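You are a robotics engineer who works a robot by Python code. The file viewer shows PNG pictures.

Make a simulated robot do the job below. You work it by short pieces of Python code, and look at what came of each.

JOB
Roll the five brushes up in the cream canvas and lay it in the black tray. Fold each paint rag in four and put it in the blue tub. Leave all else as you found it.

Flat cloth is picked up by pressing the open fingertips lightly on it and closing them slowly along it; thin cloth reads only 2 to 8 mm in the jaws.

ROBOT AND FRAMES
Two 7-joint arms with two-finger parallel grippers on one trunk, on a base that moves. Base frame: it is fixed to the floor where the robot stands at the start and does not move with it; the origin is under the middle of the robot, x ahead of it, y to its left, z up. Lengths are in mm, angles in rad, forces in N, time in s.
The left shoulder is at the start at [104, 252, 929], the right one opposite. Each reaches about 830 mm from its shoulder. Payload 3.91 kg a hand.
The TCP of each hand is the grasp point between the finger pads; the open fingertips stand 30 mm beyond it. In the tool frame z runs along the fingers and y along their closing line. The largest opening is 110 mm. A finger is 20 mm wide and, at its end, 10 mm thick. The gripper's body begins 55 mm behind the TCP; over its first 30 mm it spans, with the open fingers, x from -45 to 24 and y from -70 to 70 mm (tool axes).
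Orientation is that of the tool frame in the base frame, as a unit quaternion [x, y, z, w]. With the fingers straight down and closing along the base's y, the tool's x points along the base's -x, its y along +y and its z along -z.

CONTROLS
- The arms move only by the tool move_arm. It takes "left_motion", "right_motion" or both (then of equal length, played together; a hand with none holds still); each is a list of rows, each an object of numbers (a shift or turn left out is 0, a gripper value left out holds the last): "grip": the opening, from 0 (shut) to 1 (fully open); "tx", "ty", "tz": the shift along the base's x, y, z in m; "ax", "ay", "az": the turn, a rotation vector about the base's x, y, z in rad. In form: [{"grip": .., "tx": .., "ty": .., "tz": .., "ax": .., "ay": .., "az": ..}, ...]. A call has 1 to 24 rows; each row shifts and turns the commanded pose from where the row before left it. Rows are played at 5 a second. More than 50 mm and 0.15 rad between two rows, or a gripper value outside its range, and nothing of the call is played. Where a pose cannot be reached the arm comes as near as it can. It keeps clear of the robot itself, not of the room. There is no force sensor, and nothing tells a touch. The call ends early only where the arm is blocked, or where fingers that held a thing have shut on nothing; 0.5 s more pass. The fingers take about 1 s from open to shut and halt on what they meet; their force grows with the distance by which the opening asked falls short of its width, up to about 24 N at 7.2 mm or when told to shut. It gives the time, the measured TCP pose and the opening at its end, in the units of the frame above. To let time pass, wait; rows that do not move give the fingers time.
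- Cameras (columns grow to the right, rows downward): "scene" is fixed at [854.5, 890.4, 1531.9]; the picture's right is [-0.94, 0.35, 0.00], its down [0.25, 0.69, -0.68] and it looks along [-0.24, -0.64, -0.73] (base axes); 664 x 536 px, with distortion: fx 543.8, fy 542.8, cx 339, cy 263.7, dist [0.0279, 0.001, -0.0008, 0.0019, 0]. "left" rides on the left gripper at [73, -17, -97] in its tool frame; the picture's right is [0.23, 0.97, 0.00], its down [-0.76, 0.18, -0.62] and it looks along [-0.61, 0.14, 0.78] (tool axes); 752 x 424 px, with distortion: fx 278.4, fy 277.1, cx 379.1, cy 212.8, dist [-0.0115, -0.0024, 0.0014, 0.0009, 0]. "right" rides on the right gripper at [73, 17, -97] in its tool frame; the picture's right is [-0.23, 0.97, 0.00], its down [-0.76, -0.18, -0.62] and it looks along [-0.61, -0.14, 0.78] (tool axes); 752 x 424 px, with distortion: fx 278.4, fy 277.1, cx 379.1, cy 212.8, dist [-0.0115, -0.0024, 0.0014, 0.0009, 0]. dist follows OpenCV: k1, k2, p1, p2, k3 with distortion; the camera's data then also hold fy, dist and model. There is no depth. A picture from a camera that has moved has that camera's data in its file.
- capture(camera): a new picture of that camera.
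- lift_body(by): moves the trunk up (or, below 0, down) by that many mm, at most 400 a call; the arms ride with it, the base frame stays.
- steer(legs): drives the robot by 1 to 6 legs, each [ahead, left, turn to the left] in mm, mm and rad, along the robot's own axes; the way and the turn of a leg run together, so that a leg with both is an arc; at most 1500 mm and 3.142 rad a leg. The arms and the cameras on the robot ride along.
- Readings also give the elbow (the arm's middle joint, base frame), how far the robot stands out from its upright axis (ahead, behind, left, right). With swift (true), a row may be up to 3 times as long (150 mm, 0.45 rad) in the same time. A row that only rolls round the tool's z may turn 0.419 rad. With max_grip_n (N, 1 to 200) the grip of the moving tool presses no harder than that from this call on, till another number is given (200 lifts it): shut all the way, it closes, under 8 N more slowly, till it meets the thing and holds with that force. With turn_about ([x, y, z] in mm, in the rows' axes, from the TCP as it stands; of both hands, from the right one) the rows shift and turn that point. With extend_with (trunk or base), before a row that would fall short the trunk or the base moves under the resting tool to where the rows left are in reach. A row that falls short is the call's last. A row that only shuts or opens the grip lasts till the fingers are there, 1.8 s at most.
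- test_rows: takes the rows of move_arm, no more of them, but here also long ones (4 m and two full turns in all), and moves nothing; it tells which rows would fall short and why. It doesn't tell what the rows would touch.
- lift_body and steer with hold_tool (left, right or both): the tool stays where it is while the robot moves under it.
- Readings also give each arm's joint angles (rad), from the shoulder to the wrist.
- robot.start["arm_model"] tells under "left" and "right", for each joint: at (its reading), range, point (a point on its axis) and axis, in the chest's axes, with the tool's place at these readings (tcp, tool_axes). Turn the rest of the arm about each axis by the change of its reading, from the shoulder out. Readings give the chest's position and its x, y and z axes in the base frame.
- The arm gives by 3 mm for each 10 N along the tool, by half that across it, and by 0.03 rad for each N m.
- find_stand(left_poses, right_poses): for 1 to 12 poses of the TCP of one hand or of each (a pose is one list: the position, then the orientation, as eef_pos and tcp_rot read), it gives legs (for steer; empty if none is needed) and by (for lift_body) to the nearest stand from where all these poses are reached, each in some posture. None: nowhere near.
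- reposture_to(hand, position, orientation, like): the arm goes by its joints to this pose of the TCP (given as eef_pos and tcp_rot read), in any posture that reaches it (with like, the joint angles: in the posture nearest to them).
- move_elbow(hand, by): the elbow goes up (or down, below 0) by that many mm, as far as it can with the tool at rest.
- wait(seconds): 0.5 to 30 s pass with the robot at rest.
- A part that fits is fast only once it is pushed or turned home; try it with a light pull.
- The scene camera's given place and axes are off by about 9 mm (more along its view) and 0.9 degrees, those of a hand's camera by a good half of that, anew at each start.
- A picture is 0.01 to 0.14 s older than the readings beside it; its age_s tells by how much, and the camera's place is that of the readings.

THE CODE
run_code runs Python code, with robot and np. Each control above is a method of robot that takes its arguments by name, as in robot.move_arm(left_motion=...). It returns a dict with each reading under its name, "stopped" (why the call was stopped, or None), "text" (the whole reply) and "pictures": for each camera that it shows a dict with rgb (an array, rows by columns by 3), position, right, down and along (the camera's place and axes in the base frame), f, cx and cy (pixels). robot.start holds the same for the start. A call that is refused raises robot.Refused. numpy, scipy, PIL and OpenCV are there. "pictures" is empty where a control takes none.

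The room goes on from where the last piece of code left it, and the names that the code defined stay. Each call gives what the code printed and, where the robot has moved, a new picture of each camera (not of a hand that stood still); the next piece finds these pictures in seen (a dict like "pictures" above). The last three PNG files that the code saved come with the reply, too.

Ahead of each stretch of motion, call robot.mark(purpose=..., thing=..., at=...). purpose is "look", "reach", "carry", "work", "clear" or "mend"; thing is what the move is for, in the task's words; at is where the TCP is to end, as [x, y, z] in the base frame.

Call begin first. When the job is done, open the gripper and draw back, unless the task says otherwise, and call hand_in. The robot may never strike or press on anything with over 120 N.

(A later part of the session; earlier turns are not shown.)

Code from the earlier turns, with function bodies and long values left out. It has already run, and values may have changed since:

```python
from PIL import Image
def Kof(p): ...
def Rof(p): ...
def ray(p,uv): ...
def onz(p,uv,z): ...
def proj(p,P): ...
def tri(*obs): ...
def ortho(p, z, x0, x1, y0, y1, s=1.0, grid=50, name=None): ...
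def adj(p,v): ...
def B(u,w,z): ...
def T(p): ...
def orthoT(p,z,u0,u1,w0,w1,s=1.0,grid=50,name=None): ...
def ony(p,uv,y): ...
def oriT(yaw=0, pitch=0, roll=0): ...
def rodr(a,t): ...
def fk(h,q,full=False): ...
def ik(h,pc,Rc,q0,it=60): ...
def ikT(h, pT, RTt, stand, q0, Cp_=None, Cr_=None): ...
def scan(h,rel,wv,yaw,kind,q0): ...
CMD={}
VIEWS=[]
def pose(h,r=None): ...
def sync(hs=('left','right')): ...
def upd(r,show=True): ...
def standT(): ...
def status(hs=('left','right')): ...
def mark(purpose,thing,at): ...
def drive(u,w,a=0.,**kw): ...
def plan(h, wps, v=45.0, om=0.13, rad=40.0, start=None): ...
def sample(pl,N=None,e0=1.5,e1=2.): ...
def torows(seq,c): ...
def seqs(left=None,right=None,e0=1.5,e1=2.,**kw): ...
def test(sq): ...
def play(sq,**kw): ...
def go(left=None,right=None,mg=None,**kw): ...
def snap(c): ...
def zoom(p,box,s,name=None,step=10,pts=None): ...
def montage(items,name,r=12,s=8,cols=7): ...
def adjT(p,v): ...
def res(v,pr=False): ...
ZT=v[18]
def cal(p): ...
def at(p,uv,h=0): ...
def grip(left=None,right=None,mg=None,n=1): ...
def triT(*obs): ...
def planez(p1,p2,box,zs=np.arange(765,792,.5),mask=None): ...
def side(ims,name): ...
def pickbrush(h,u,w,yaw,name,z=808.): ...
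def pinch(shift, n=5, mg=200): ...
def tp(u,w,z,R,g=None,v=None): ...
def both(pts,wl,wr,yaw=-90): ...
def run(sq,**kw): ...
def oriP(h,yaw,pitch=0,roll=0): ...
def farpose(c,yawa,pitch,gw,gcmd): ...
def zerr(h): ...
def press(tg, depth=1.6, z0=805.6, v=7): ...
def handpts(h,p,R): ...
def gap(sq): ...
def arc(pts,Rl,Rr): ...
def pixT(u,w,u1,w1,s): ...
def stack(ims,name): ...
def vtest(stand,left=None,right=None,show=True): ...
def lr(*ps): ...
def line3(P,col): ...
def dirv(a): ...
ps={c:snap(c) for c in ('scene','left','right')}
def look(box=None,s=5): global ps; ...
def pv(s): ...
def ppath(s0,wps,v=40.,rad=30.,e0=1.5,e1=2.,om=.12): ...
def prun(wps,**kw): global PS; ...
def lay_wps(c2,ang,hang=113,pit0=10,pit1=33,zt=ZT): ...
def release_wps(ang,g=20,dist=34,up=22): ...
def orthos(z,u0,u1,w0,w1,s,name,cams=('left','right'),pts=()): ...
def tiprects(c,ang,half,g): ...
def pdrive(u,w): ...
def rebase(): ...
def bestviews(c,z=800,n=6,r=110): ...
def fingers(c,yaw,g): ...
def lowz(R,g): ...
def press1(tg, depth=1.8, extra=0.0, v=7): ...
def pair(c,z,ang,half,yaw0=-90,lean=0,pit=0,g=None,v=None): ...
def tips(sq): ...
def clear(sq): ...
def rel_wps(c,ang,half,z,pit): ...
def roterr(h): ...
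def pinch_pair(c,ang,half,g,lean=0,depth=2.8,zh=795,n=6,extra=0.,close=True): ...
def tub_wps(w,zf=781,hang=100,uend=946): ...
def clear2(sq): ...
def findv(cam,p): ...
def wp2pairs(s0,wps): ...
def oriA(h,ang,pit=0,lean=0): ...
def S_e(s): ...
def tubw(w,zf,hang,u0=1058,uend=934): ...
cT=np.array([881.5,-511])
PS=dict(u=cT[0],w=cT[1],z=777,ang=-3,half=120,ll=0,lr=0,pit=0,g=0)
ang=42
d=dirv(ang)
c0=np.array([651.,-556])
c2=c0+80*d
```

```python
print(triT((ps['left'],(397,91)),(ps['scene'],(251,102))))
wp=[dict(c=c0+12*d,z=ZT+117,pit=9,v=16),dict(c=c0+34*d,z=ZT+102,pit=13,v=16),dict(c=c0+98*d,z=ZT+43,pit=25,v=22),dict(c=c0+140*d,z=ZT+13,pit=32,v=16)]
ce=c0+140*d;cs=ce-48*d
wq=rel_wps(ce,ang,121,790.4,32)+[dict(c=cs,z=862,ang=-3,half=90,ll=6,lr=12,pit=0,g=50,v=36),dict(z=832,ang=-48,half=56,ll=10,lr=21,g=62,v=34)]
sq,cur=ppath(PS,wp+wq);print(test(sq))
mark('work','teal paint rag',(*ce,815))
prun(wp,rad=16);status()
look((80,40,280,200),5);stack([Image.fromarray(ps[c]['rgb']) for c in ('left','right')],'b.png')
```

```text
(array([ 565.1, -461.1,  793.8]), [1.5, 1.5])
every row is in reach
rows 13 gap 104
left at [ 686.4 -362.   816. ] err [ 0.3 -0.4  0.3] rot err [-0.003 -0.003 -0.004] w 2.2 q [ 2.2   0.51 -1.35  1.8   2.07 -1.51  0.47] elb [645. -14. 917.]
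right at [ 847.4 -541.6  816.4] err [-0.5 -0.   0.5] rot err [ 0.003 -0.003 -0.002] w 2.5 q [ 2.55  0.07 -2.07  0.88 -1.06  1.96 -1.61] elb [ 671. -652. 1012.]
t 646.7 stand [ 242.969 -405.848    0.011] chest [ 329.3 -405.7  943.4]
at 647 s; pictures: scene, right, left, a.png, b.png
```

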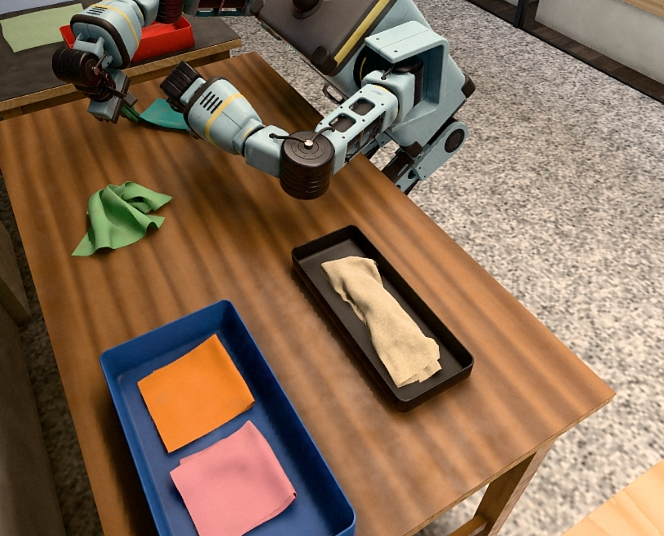

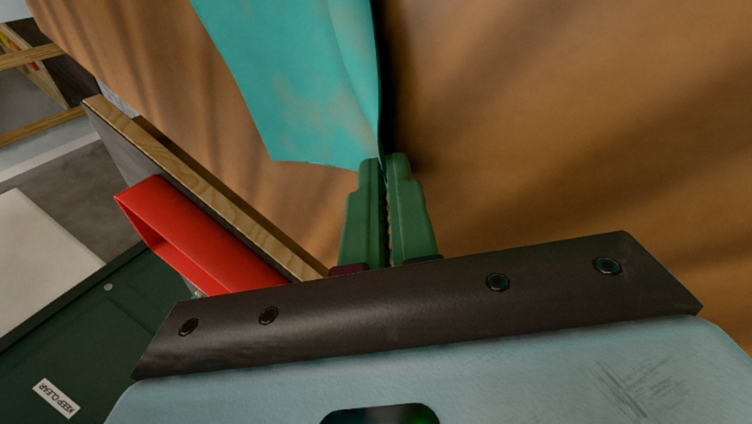

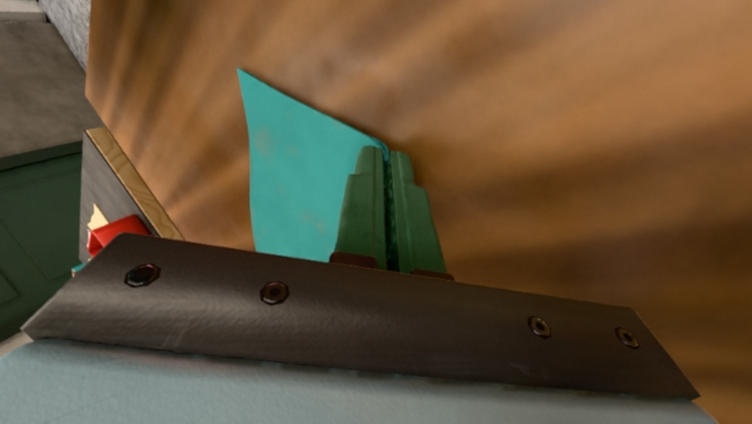

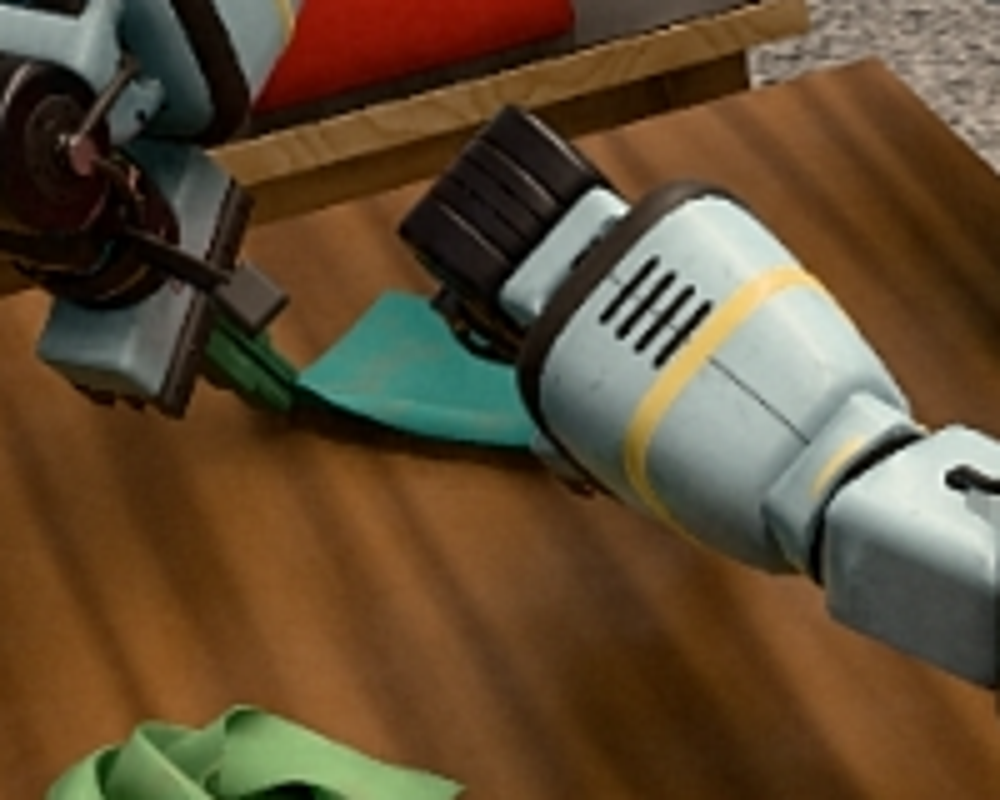

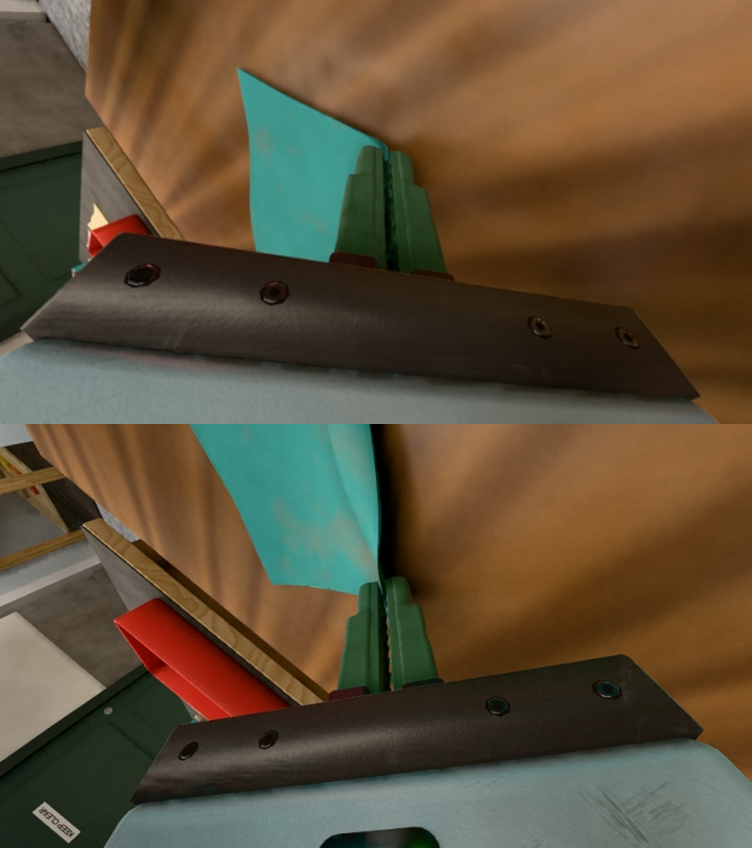

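```python
S0=[v for v in VIEWS if v['cam']=='scene'][-30]
vr=findv('right',(734.2,-643.8,944.5))
print(triT((vr,(157,210)),(S0,(192,24))),triT((vr,(66,108)),(S0,(240,38))))
print(triT((vr,(157,210)),(ps['right'],(113,197))),triT((vr,(66,108)),(ps['right'],(82,99))))
```

```text
(array([ 564.4, -858.8,  839.1]), [2.0, 2.0]) (array([ 433.6, -832.8,  779.7]), [1.4, 1.4])
(array([ 569.3, -853. ,  842.4]), [0.5, 0.5]) (array([ 428.4, -836.1,  777.1]), [0.8, 0.8])
at 647 s; pictures: none, as the robot has not moved
```

```python
mark('reach','teal paint rag',(*cs,860))
prun(wq,rad=20);status()
look((80,40,280,200),5);stack([Image.fromarray(ps[c]['rgb']).resize((1128,636),Image.BICUBIC) for c in ('left','right')],'b.png')
orthos(781,540,900,-680,-310,2.1,'c.png',cams=('left','right'),pts=tiprects(cs,-48,49,62))
```

```text
rows 24 gap 54
left at [ 765.5 -454.1  861.6] err [ 0.5 -0.4  0.1] rot err [-0.002  0.001 -0.   ] w 60.8 q [ 2.35  0.06 -1.33  1.32  1.77 -1.76 -1.1 ] elb [ 674. -159.  968.]
right at [ 670.1 -538.6  860.7] err [0.3 0.5 0.7] rot err [ 0.003  0.003 -0.004] w 60.1 q [ 2.63  0.86 -1.57  2.35 -1.45  1.34  0.8 ] elb [ 572. -888. 1018.]
t 652.0 stand [ 242.969 -405.848    0.011] chest [ 329.2 -405.7  943.7]
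at 652 s; pictures: scene, right, left, a.png, b.png, c.png
```

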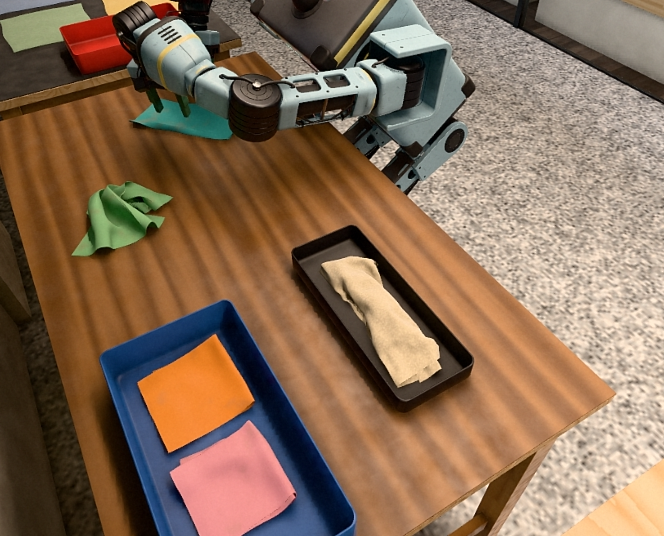

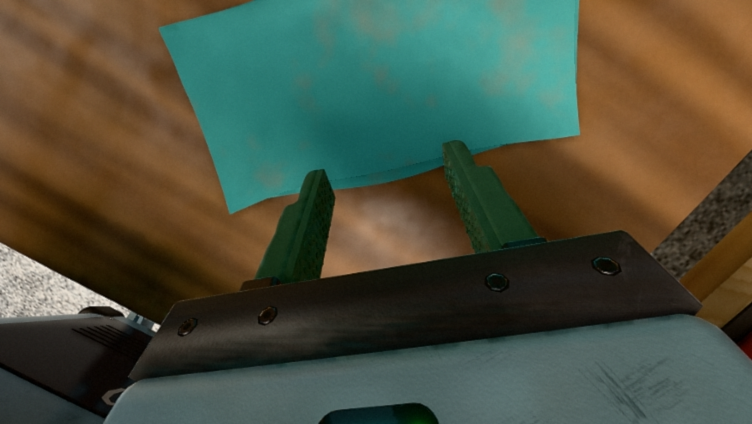

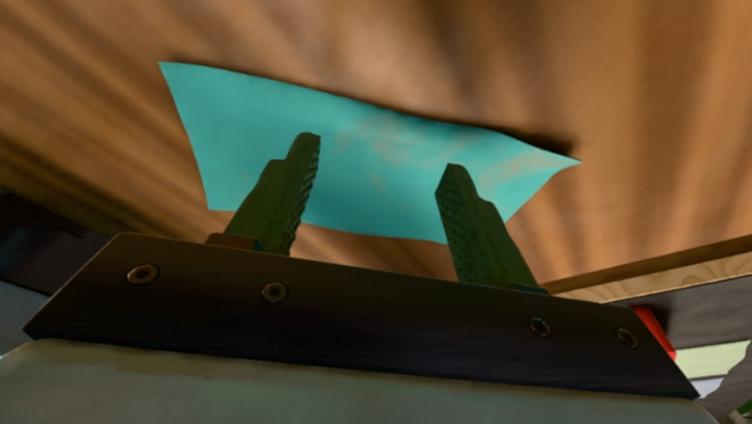

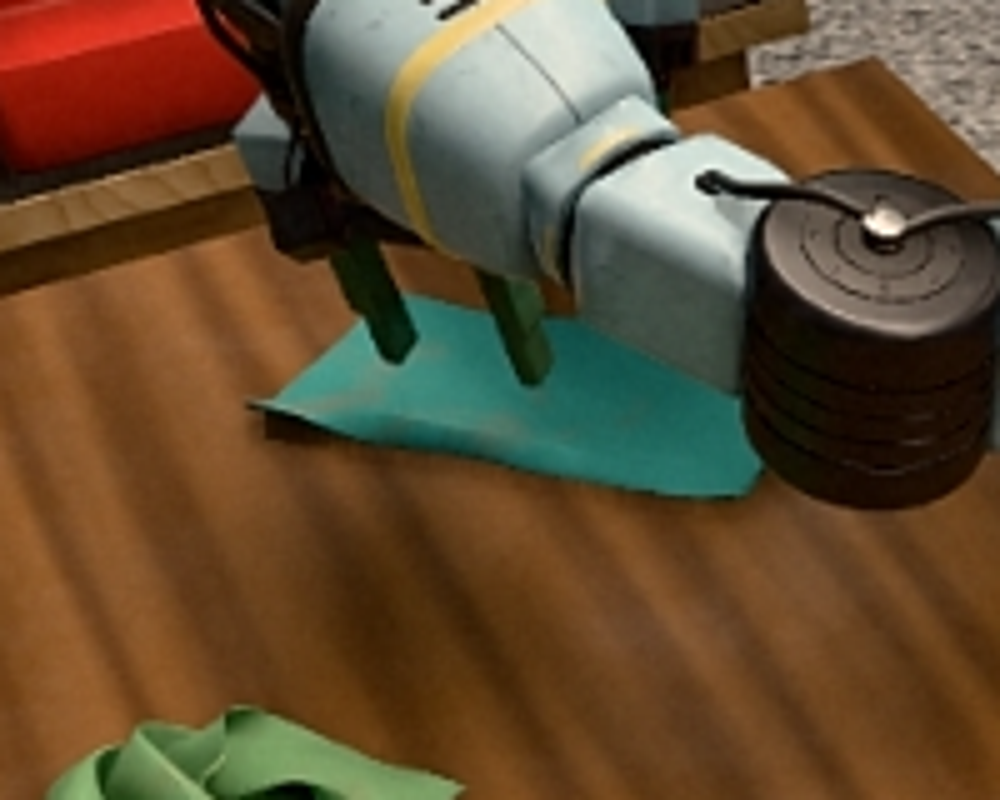

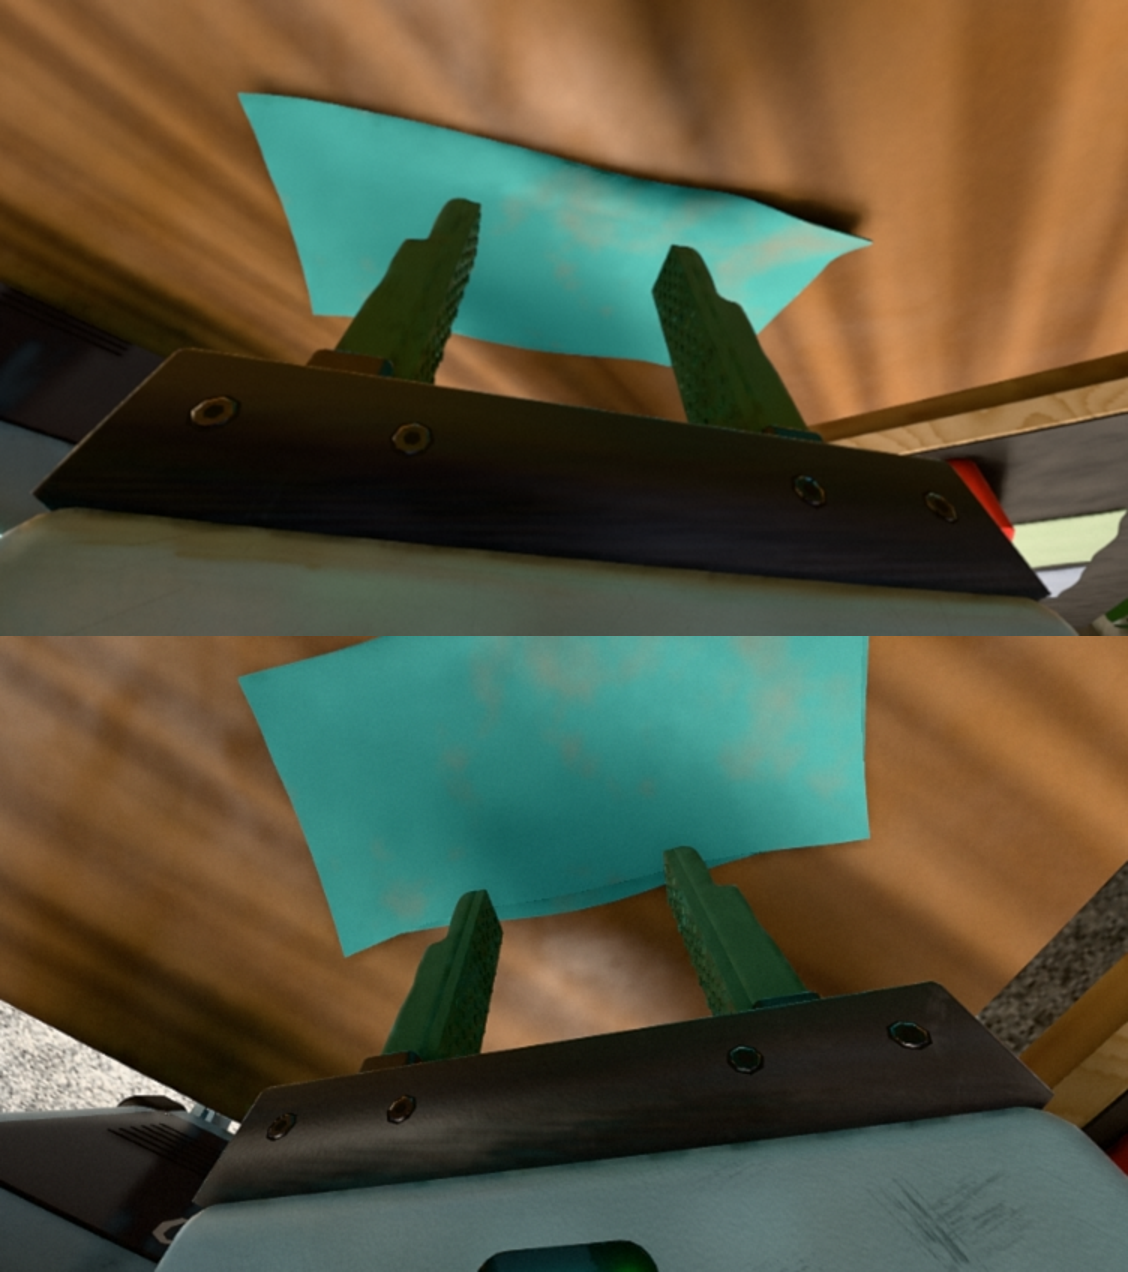

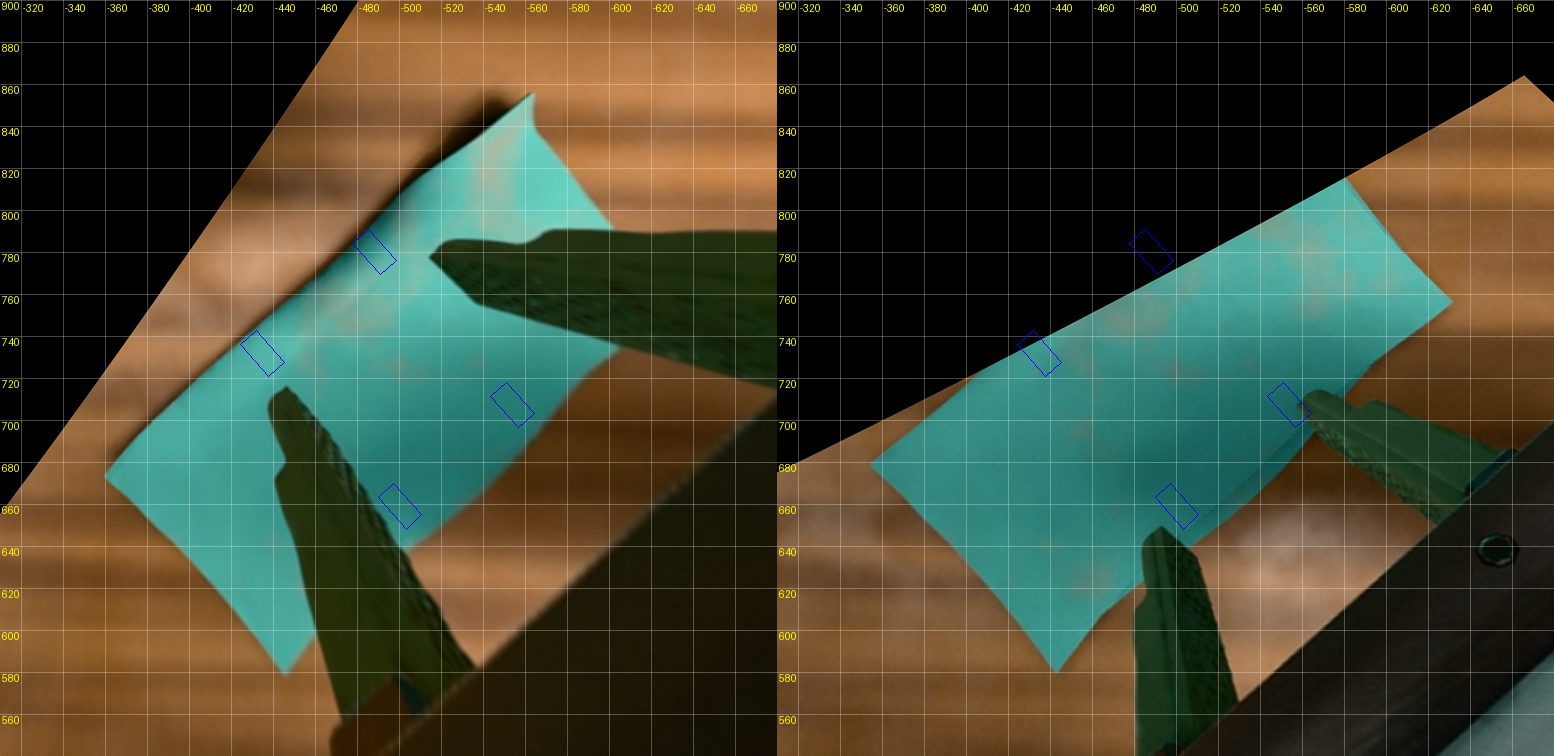

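```python
cS=np.array([718.7,-493.3])
mark('reach','teal paint rag',(*cS,808))
pinch_pair(cS,-47.6,47,62,lean=(10,21),depth=2.8,n=7,extra=.5)
PS=dict(u=cS[0],w=cS[1],z=779,ang=-47.6,half=47,ll=10,lr=21,pit=0,g=0)
look();side([zoom(ps[c],(130,30,630,280),1.6,step=0) for c in ('left','right')],'b.png')
```

```text
give {'left': 2.8, 'right': 5.2} z {'left': 808.9, 'right': 810.3} tilt {'left': -0.0042, 'right': -0.0007}
give {'left': 2.8, 'right': 3.1} z {'left': 808.9, 'right': 810.6} tilt {'left': -0.0042, 'right': 0.0002}
left at [ 757.5 -458.7  808.9] err [ 0.1 -0.4  3.4] rot err [-0.005  0.002  0.002] w 11.8 q [ 2.27  0.08 -1.38  1.4   1.71 -1.68 -1.07] elb [ 675. -154.  940.]
right at [ 675.4 -531.6  810.6] err [-0.7  0.7  2.9] rot err [ 0.001 -0.005  0.003] w 7.4 q [ 2.53  0.84 -1.66  2.38 -1.63  1.27  0.84] elb [ 585. -884.  996.]
t 663.0 stand [ 242.969 -405.848    0.011] chest [ 328.5 -405.8  944.5]
at 663 s; pictures: scene, right, left, b.png
```

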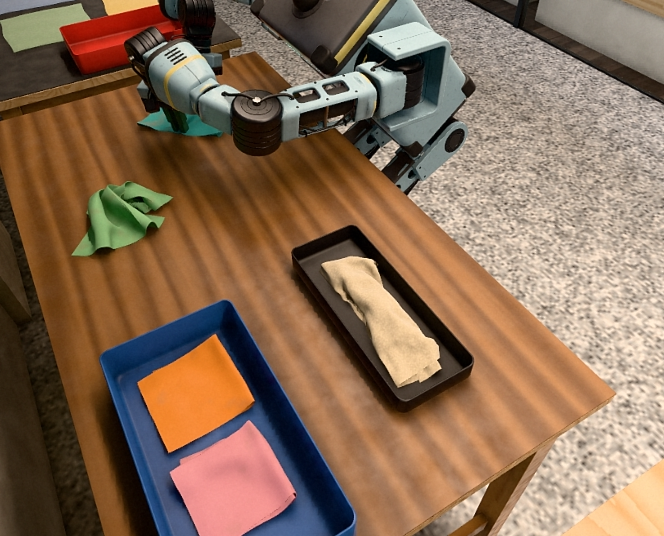

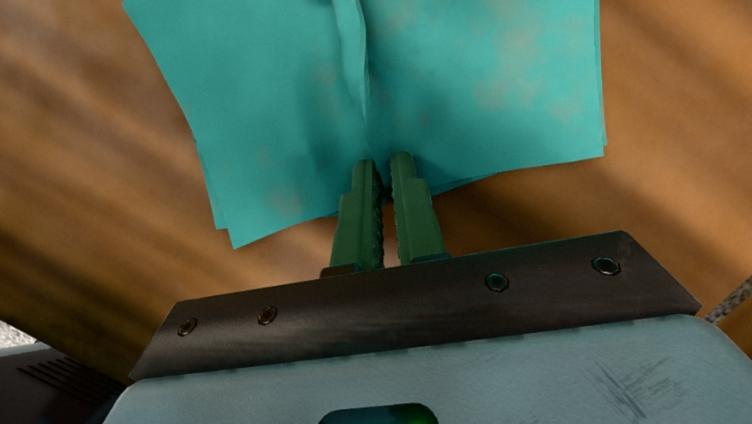

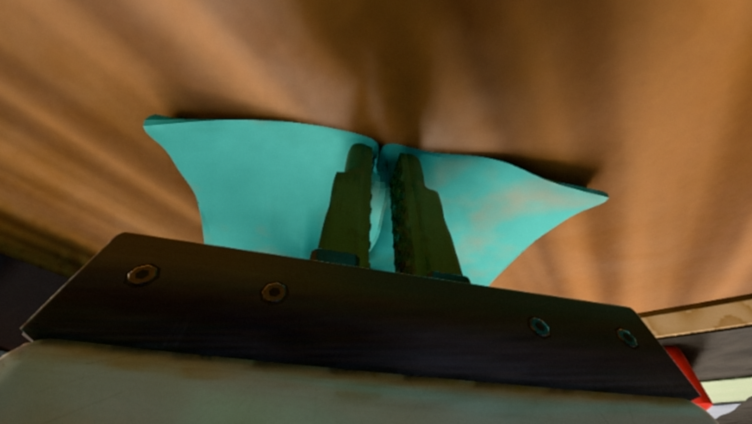

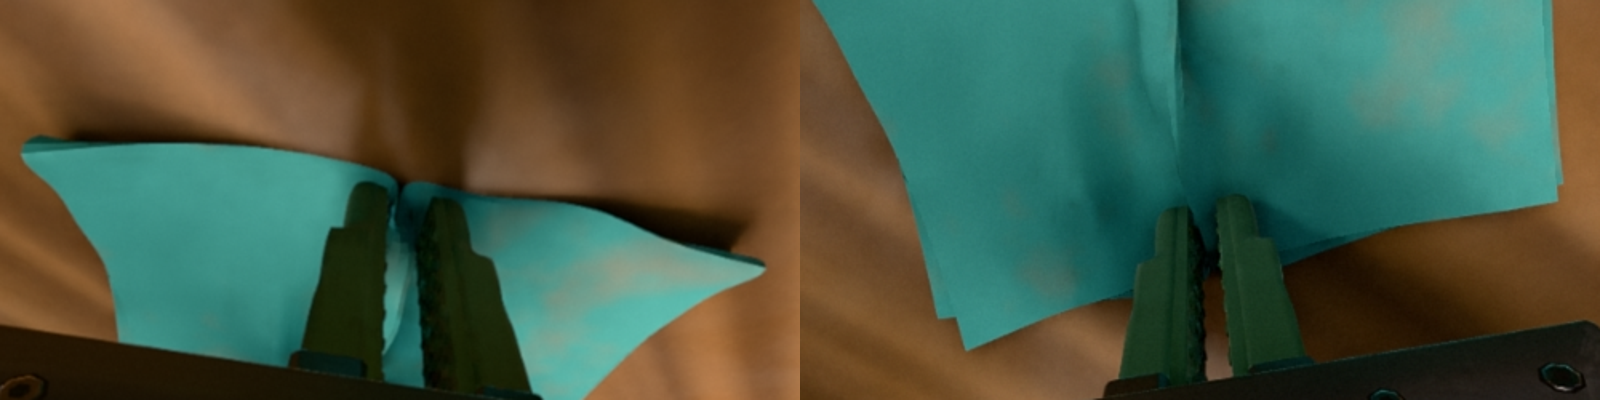

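```python
mark('work','teal paint rag',(800,-320,1000))
prun([dict(z=815,v=16),dict(c=(726,-482),z=895,ang=-42,pit=-4,v=28),dict(c=(800,-318),z=975,ang=0,pit=-24,v=36)]);status()
look((100,40,300,220),5);side([zoom(ps[c],(230,0,530,280),2.6,step=0) for c in ('left','right')],'b.png')
```

```text
rows 14 gap 36
left at [ 788.5 -266.3 1002.6] err [ 0.3 -0.5  0.5] rot err [ 0.002  0.    -0.001] w 11.1 q [ 2.57  0.61 -1.21  1.77  1.62 -1.72 -0.43] elb [ 611.   18. 1028.]
right at [ 788.5 -375.5 1001.3] err [-0.2  0.2  0.7] rot err [ 0.003 -0.002  0.001] w 3.1 q [ 2.64  0.3  -1.34  1.62 -1.51  1.44 -0.25] elb [ 648. -726. 1059.]
t 666.2 stand [ 242.969 -405.848    0.011] chest [ 329.  -406.1  944.1]
at 667 s; pictures: scene, right, left, a.png, b.png
```

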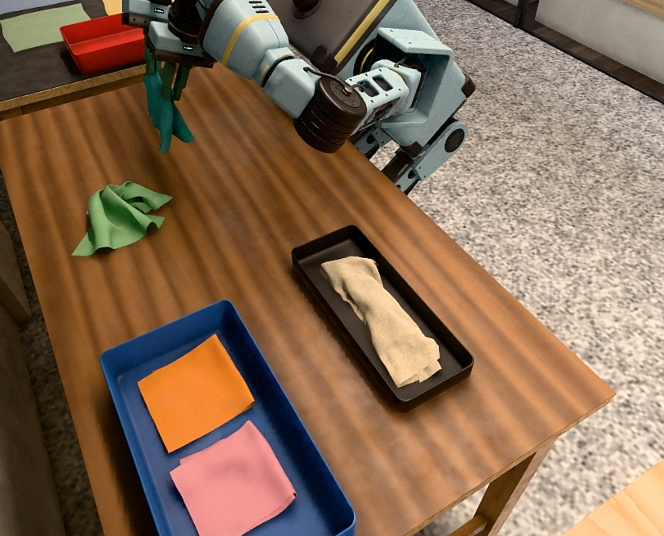

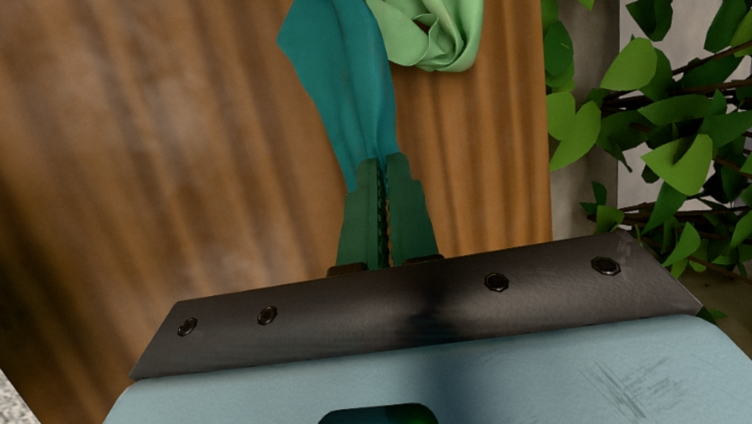

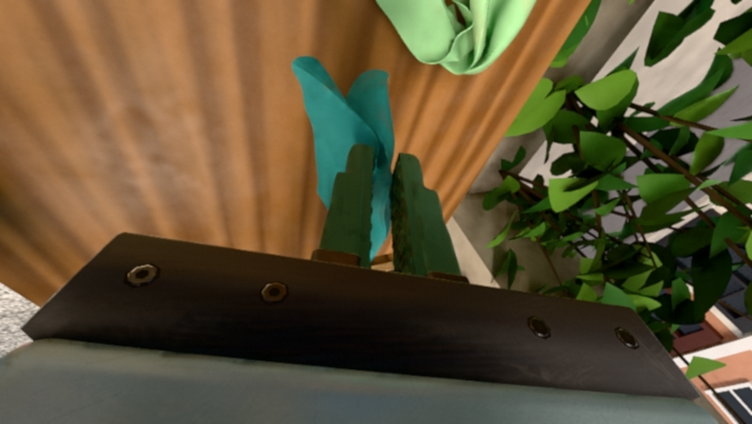

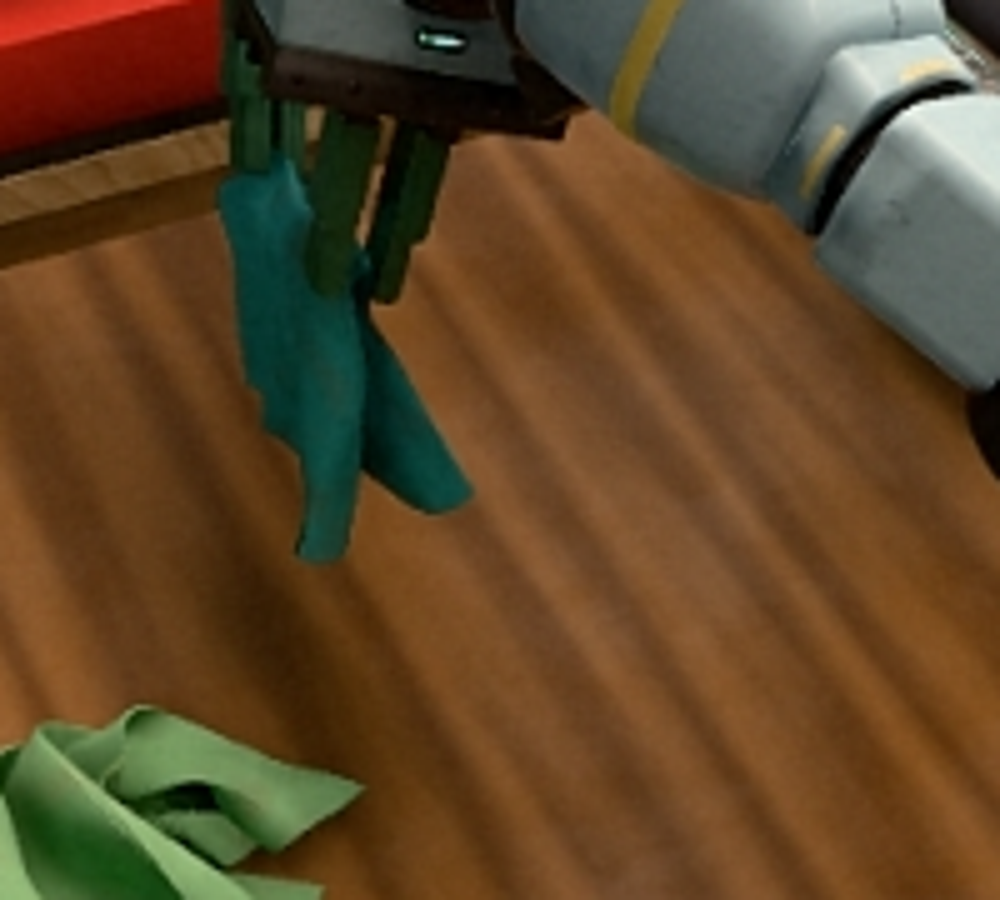

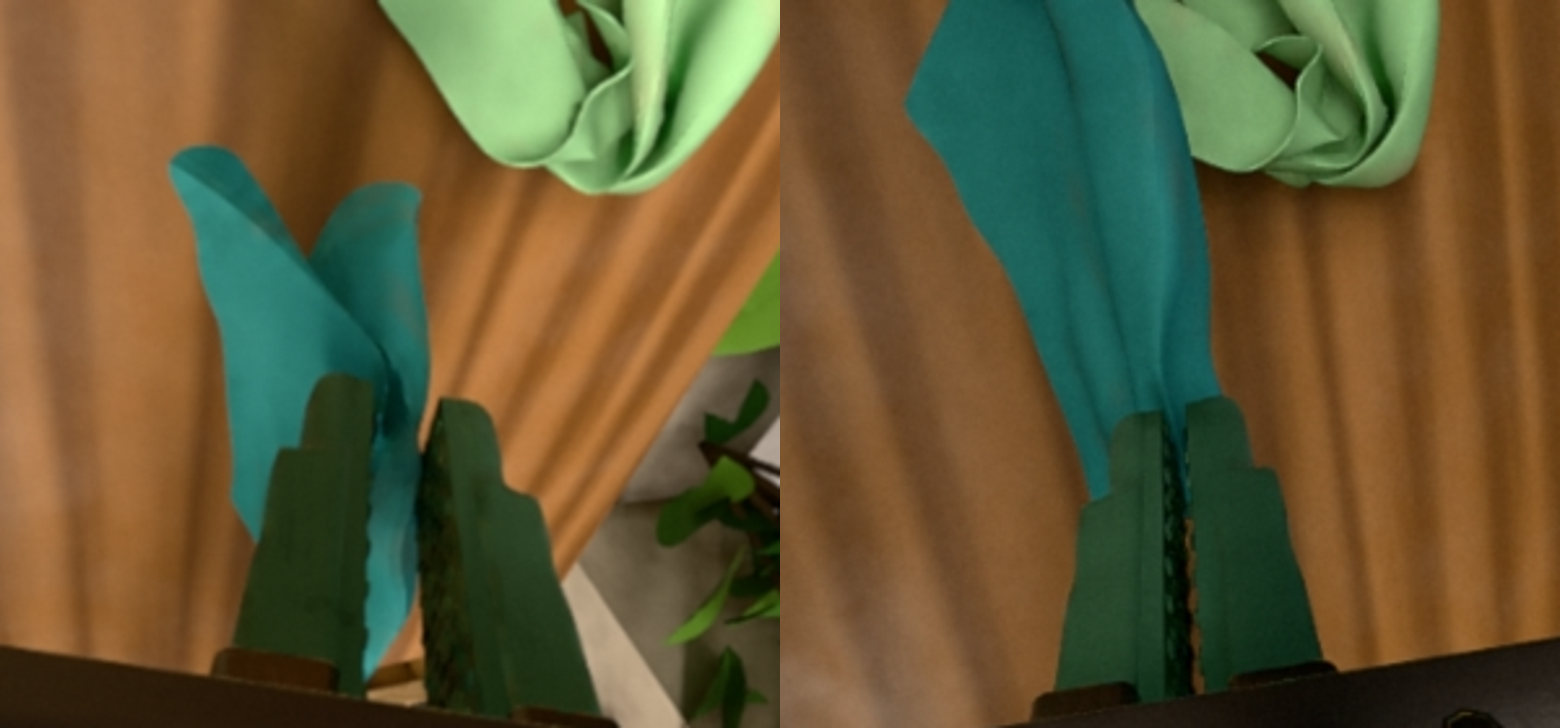

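```python
print(triT((ps['left'],(295,60)),(ps['scene'],(194,138.5))),triT((ps['left'],(388,73)),(ps['scene'],(160,150.5))))
for h in CMD: print(pose(h)[0]+30*pose(h)[1][:,2])
def tubw(w,zf,hang,u0=1052,uend=936):
    return [dict(c=(1020,w),z=max(zf+hang+45,840+hang+14),pit=-38,ang=0,v=34),dict(c=(1026,w),z=zf+hang+40,pit=-40,v=18),dict(c=(u0,w),z=zf+hang+16,pit=-42,v=16),dict(c=(u0-6,w),z=zf+hang-2,pit=-42,v=10),dict(c=(u0-37,w),z=zf+hang-8,pit=-40,v=14),dict(c=(uend+42,w),z=zf+.71*hang,pit=-32,v=16),dict(c=(uend+14,w),z=zf+.4*hang,pit=-21,v=16),dict(c=(uend,w),z=zf+21,pit=-12,v=12)]
for st,w in (((238,296),396),((238,290),392),((242,200),238)):
    pp=wp2pairs(dict(PS,u=st[0]+557,w=st[1]+88),[{}]+tubw(w,793,112));vtest(st,**lr(*pp))
```

```text
(array([ 775.4, -263.9,  876.5]), [0.6, 0.6]) (array([ 847.4, -270.7,  869.8]), [0.8, 0.8])
[ 800.244 -271.472  975.483]
[ 799.839 -364.674  975.741]
(238, 296) gaps [36, 36, 36, 36, 36, 36, 36, 36, 36] -> every row is in reach
(238, 290) gaps [36, 36, 36, 36, 36, 36, 36, 36, 36] -> every row is in reach
(242, 200) gaps [36, 36, 36, 36, 36, 36, 36, 36, 36] -> every row is in reach
at 667 s; pictures: scene
```

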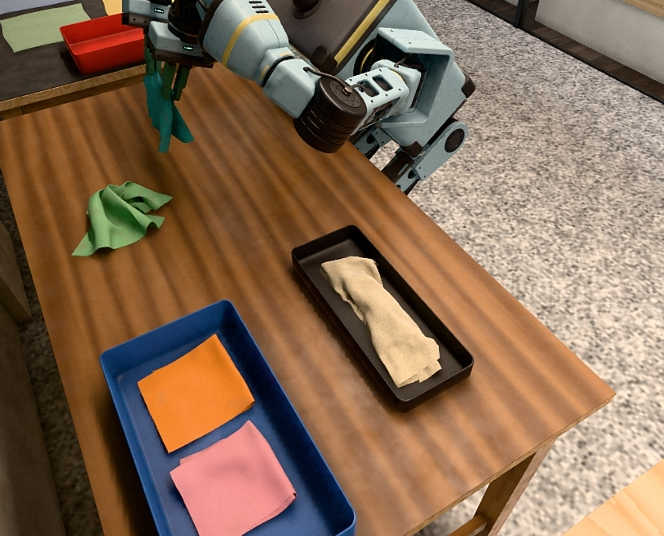

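```python
mark('carry','teal paint rag',(1020,392,990))
pdrive(235,288);rebase();status()
prun([dict(c=(1016,392),z=965,pit=-38,ang=0,v=36)])
status()
look((90,300,350,536),3.8);side([zoom(ps[c],(130,0,630,280),1.6,step=0) for c in ('left','right')],'b.png')
```

```text
None [ -9.641 704.113]
left at [ 784.3  424.8 1002.1] err [ 0.3 -0.8 -0. ] rot err [ 0.003 -0.    -0.001] w 11.1 q [ 2.57  0.61 -1.21  1.77  1.62 -1.72 -0.43] elb [ 614.  714. 1028.]
right at [ 781.6  315.8 1001.1] err [-0.2  0.2  0.5] rot err [0.003 0.002 0.001] w 3.1 q [ 2.64  0.3  -1.34  1.62 -1.51  1.44 -0.25] elb [ 633.  -32. 1059.]
t 673.9 stand [233.328 298.265  -0.013] chest [321.5 296.  944. ]
rows 8 gap 36
left at [997.7 443.8 989.5] err [-0.3 -0.4  1. ] rot err [0.001 0.001 0.003] w 11.1 q [ 2.47  0.37 -1.28  1.04  1.29 -1.37 -0.95] elb [ 652.  637. 1014.]
right at [998.6 334.6 988.5] err [-0.2  0.3  1.4] rot err [ 0.006 -0.001  0.002] w 2.9 q [ 2.53 -0.09 -1.37  0.6  -1.66  1.15 -0.99] elb [ 649.   99. 1031.]
t 676.6 stand [233.365 298.461  -0.013] chest [320.3 296.7 949.1]
at 677 s; pictures: scene, right, left, a.png, b.png
```

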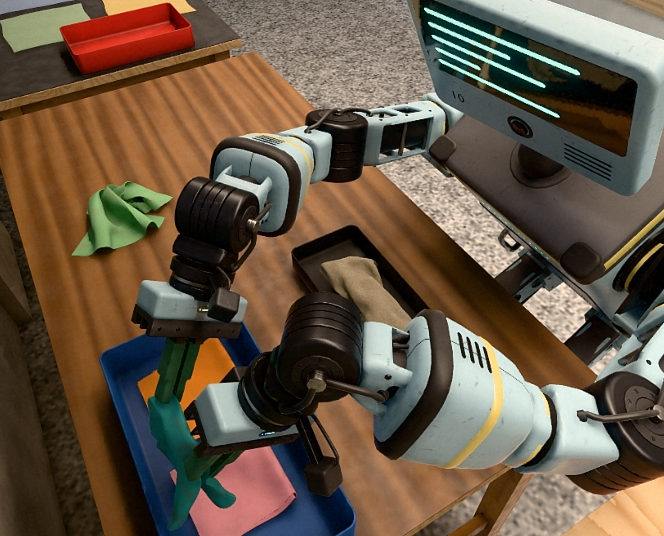

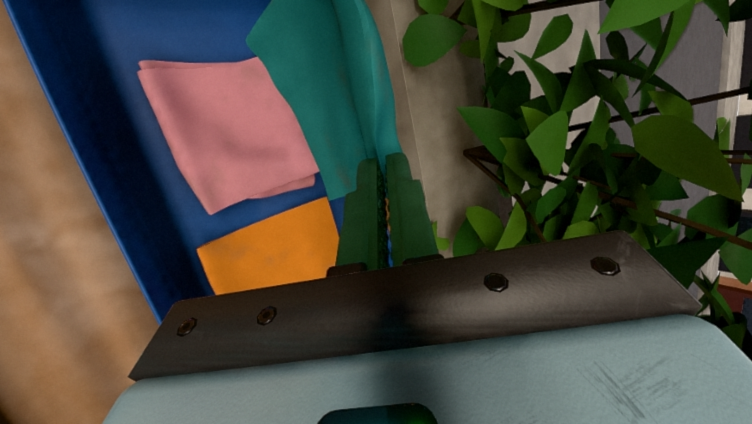

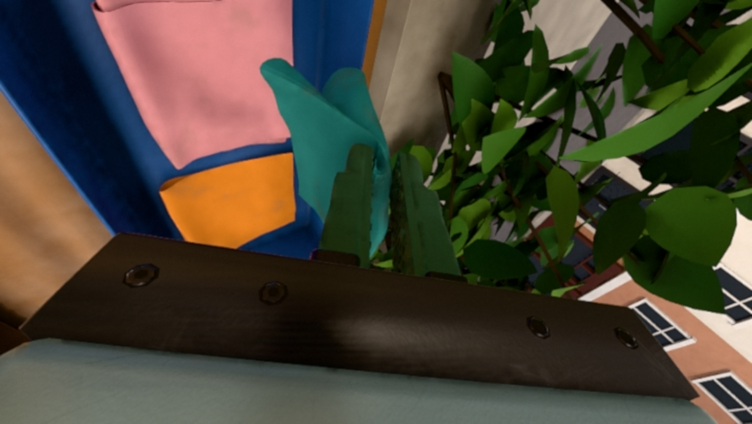

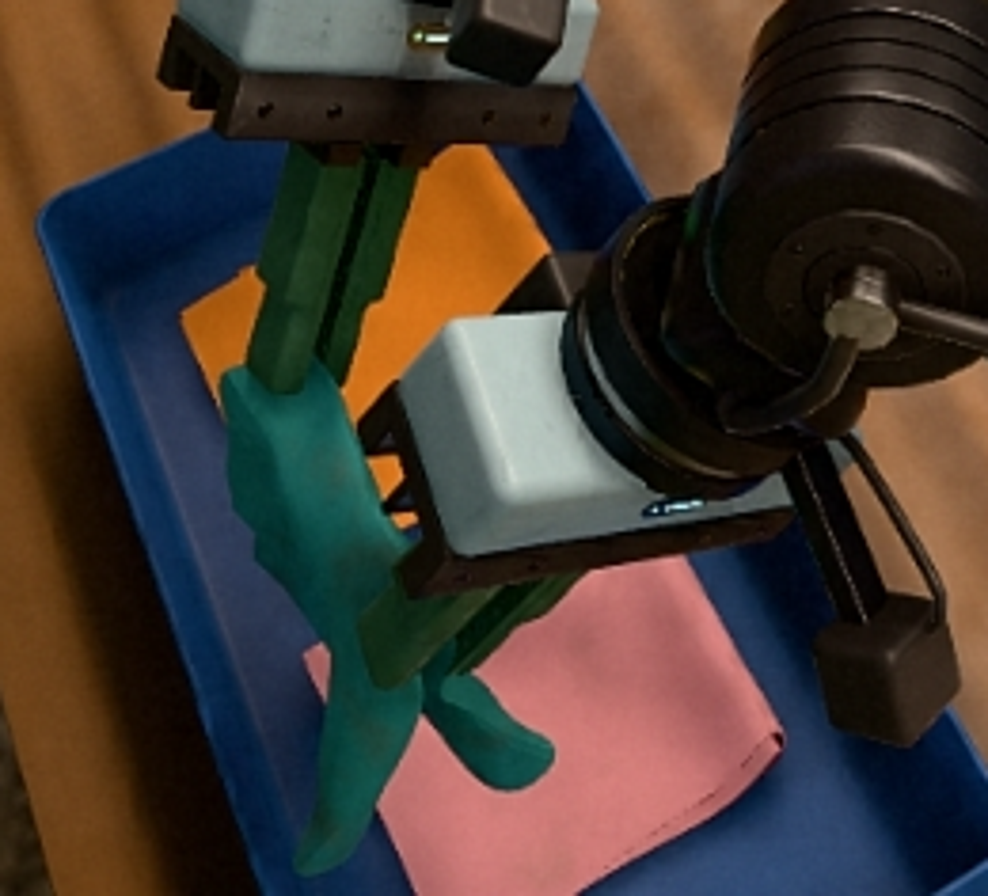

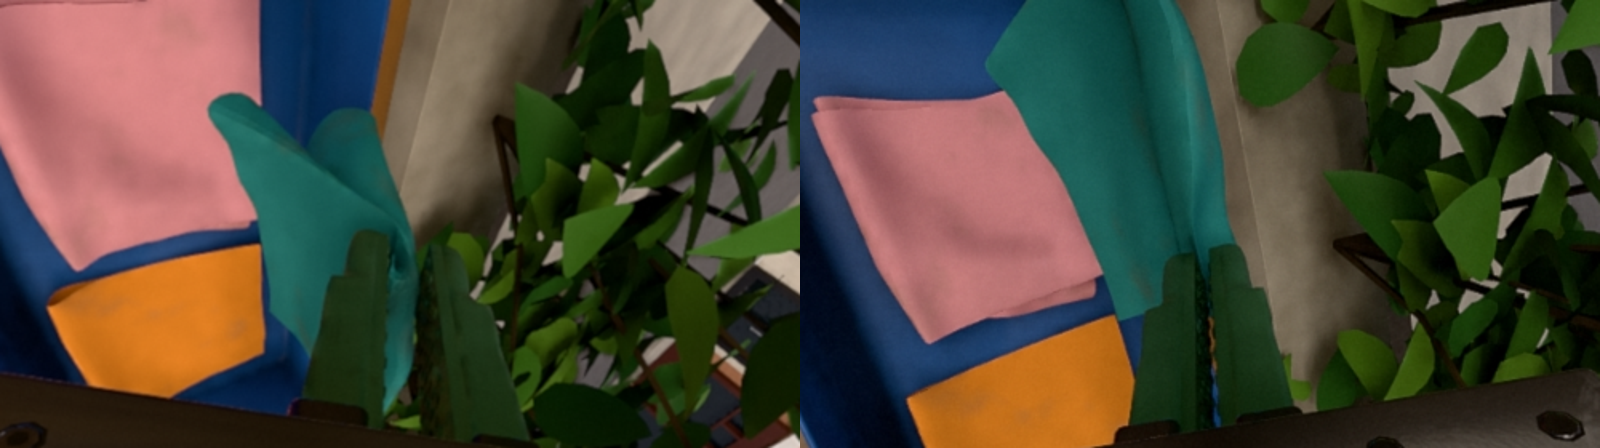

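```python
print(triT((ps['left'],(263,66)),(ps['scene'],(235,498))),triT((ps['left'],(360,70)),(ps['scene'],(170,529))))
zf=790;hang=98;w=394
wt=[dict(c=(1016,w),z=932,pit=-40,v=18),dict(c=(1050,w),z=zf+hang+16,pit=-43,v=16),dict(c=(1046,w),z=zf+hang-2,pit=-43,v=10),dict(c=(1008,w),z=zf+hang-6,pit=-40,v=14),dict(c=(972,w),z=zf+74,pit=-33,v=16),dict(c=(946,w),z=zf+46,pit=-24,v=16),dict(c=(934,w),z=zf+26,pit=-16,v=12)]
sq,cur=ppath(PS,wt,rad=14);print(len(sq['left']),clear2(sq),test(sq))
```

```text
(array([993.5, 446.2, 868.5]), [1.1, 1.1]) (array([1071.1,  436.4,  860.7]), [0.8, 0.8])
17 {'left': 21, 'right': 20} every row is in reach
at 677 s; pictures: scene
```

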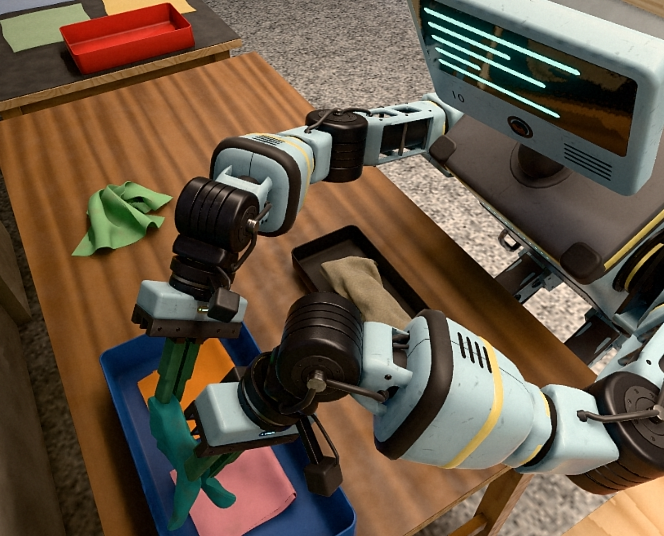

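```python
wt=[dict(c=(1016,w),z=930,pit=-40,v=18),dict(c=(1051,w),z=903,pit=-43,v=16),dict(c=(1047,w),z=884,pit=-43,v=10),dict(c=(1006,w),z=883,pit=-40,v=14),dict(c=(970,w),z=864,pit=-33,v=16),dict(c=(945,w),z=838,pit=-25,v=16),dict(c=(933,w),z=818,pit=-18,v=12)]
mark('carry','teal paint rag',(933,w,846))
prun(wt,rad=12);status()
look((90,300,350,536),3.8);stack([Image.fromarray(ps[c]['rgb']).resize((1128,636),Image.BICUBIC) for c in ('left','right')],'b.png')
```

```text
rows 17 gap 36
left at [924.2 445.8 846.3] err [ 0.  -0.4  0.1] rot err [ 0.002 -0.001  0.006] w 7.8 q [ 2.29  0.5  -1.32  1.33  1.43 -1.5  -0.77] elb [648. 679. 946.]
right at [925.2 336.5 844.6] err [ 0.8  0.2 -0.1] rot err [ 0.003 -0.001 -0.001] w 2.9 q [ 2.35  0.09 -1.43  1.03 -1.59  1.26 -0.69] elb [668.  41. 961.]
t 681.2 stand [233.365 298.461  -0.013] chest [322.3 296.8 941.6]
at 681 s; pictures: scene, right, left, a.png, b.png
```

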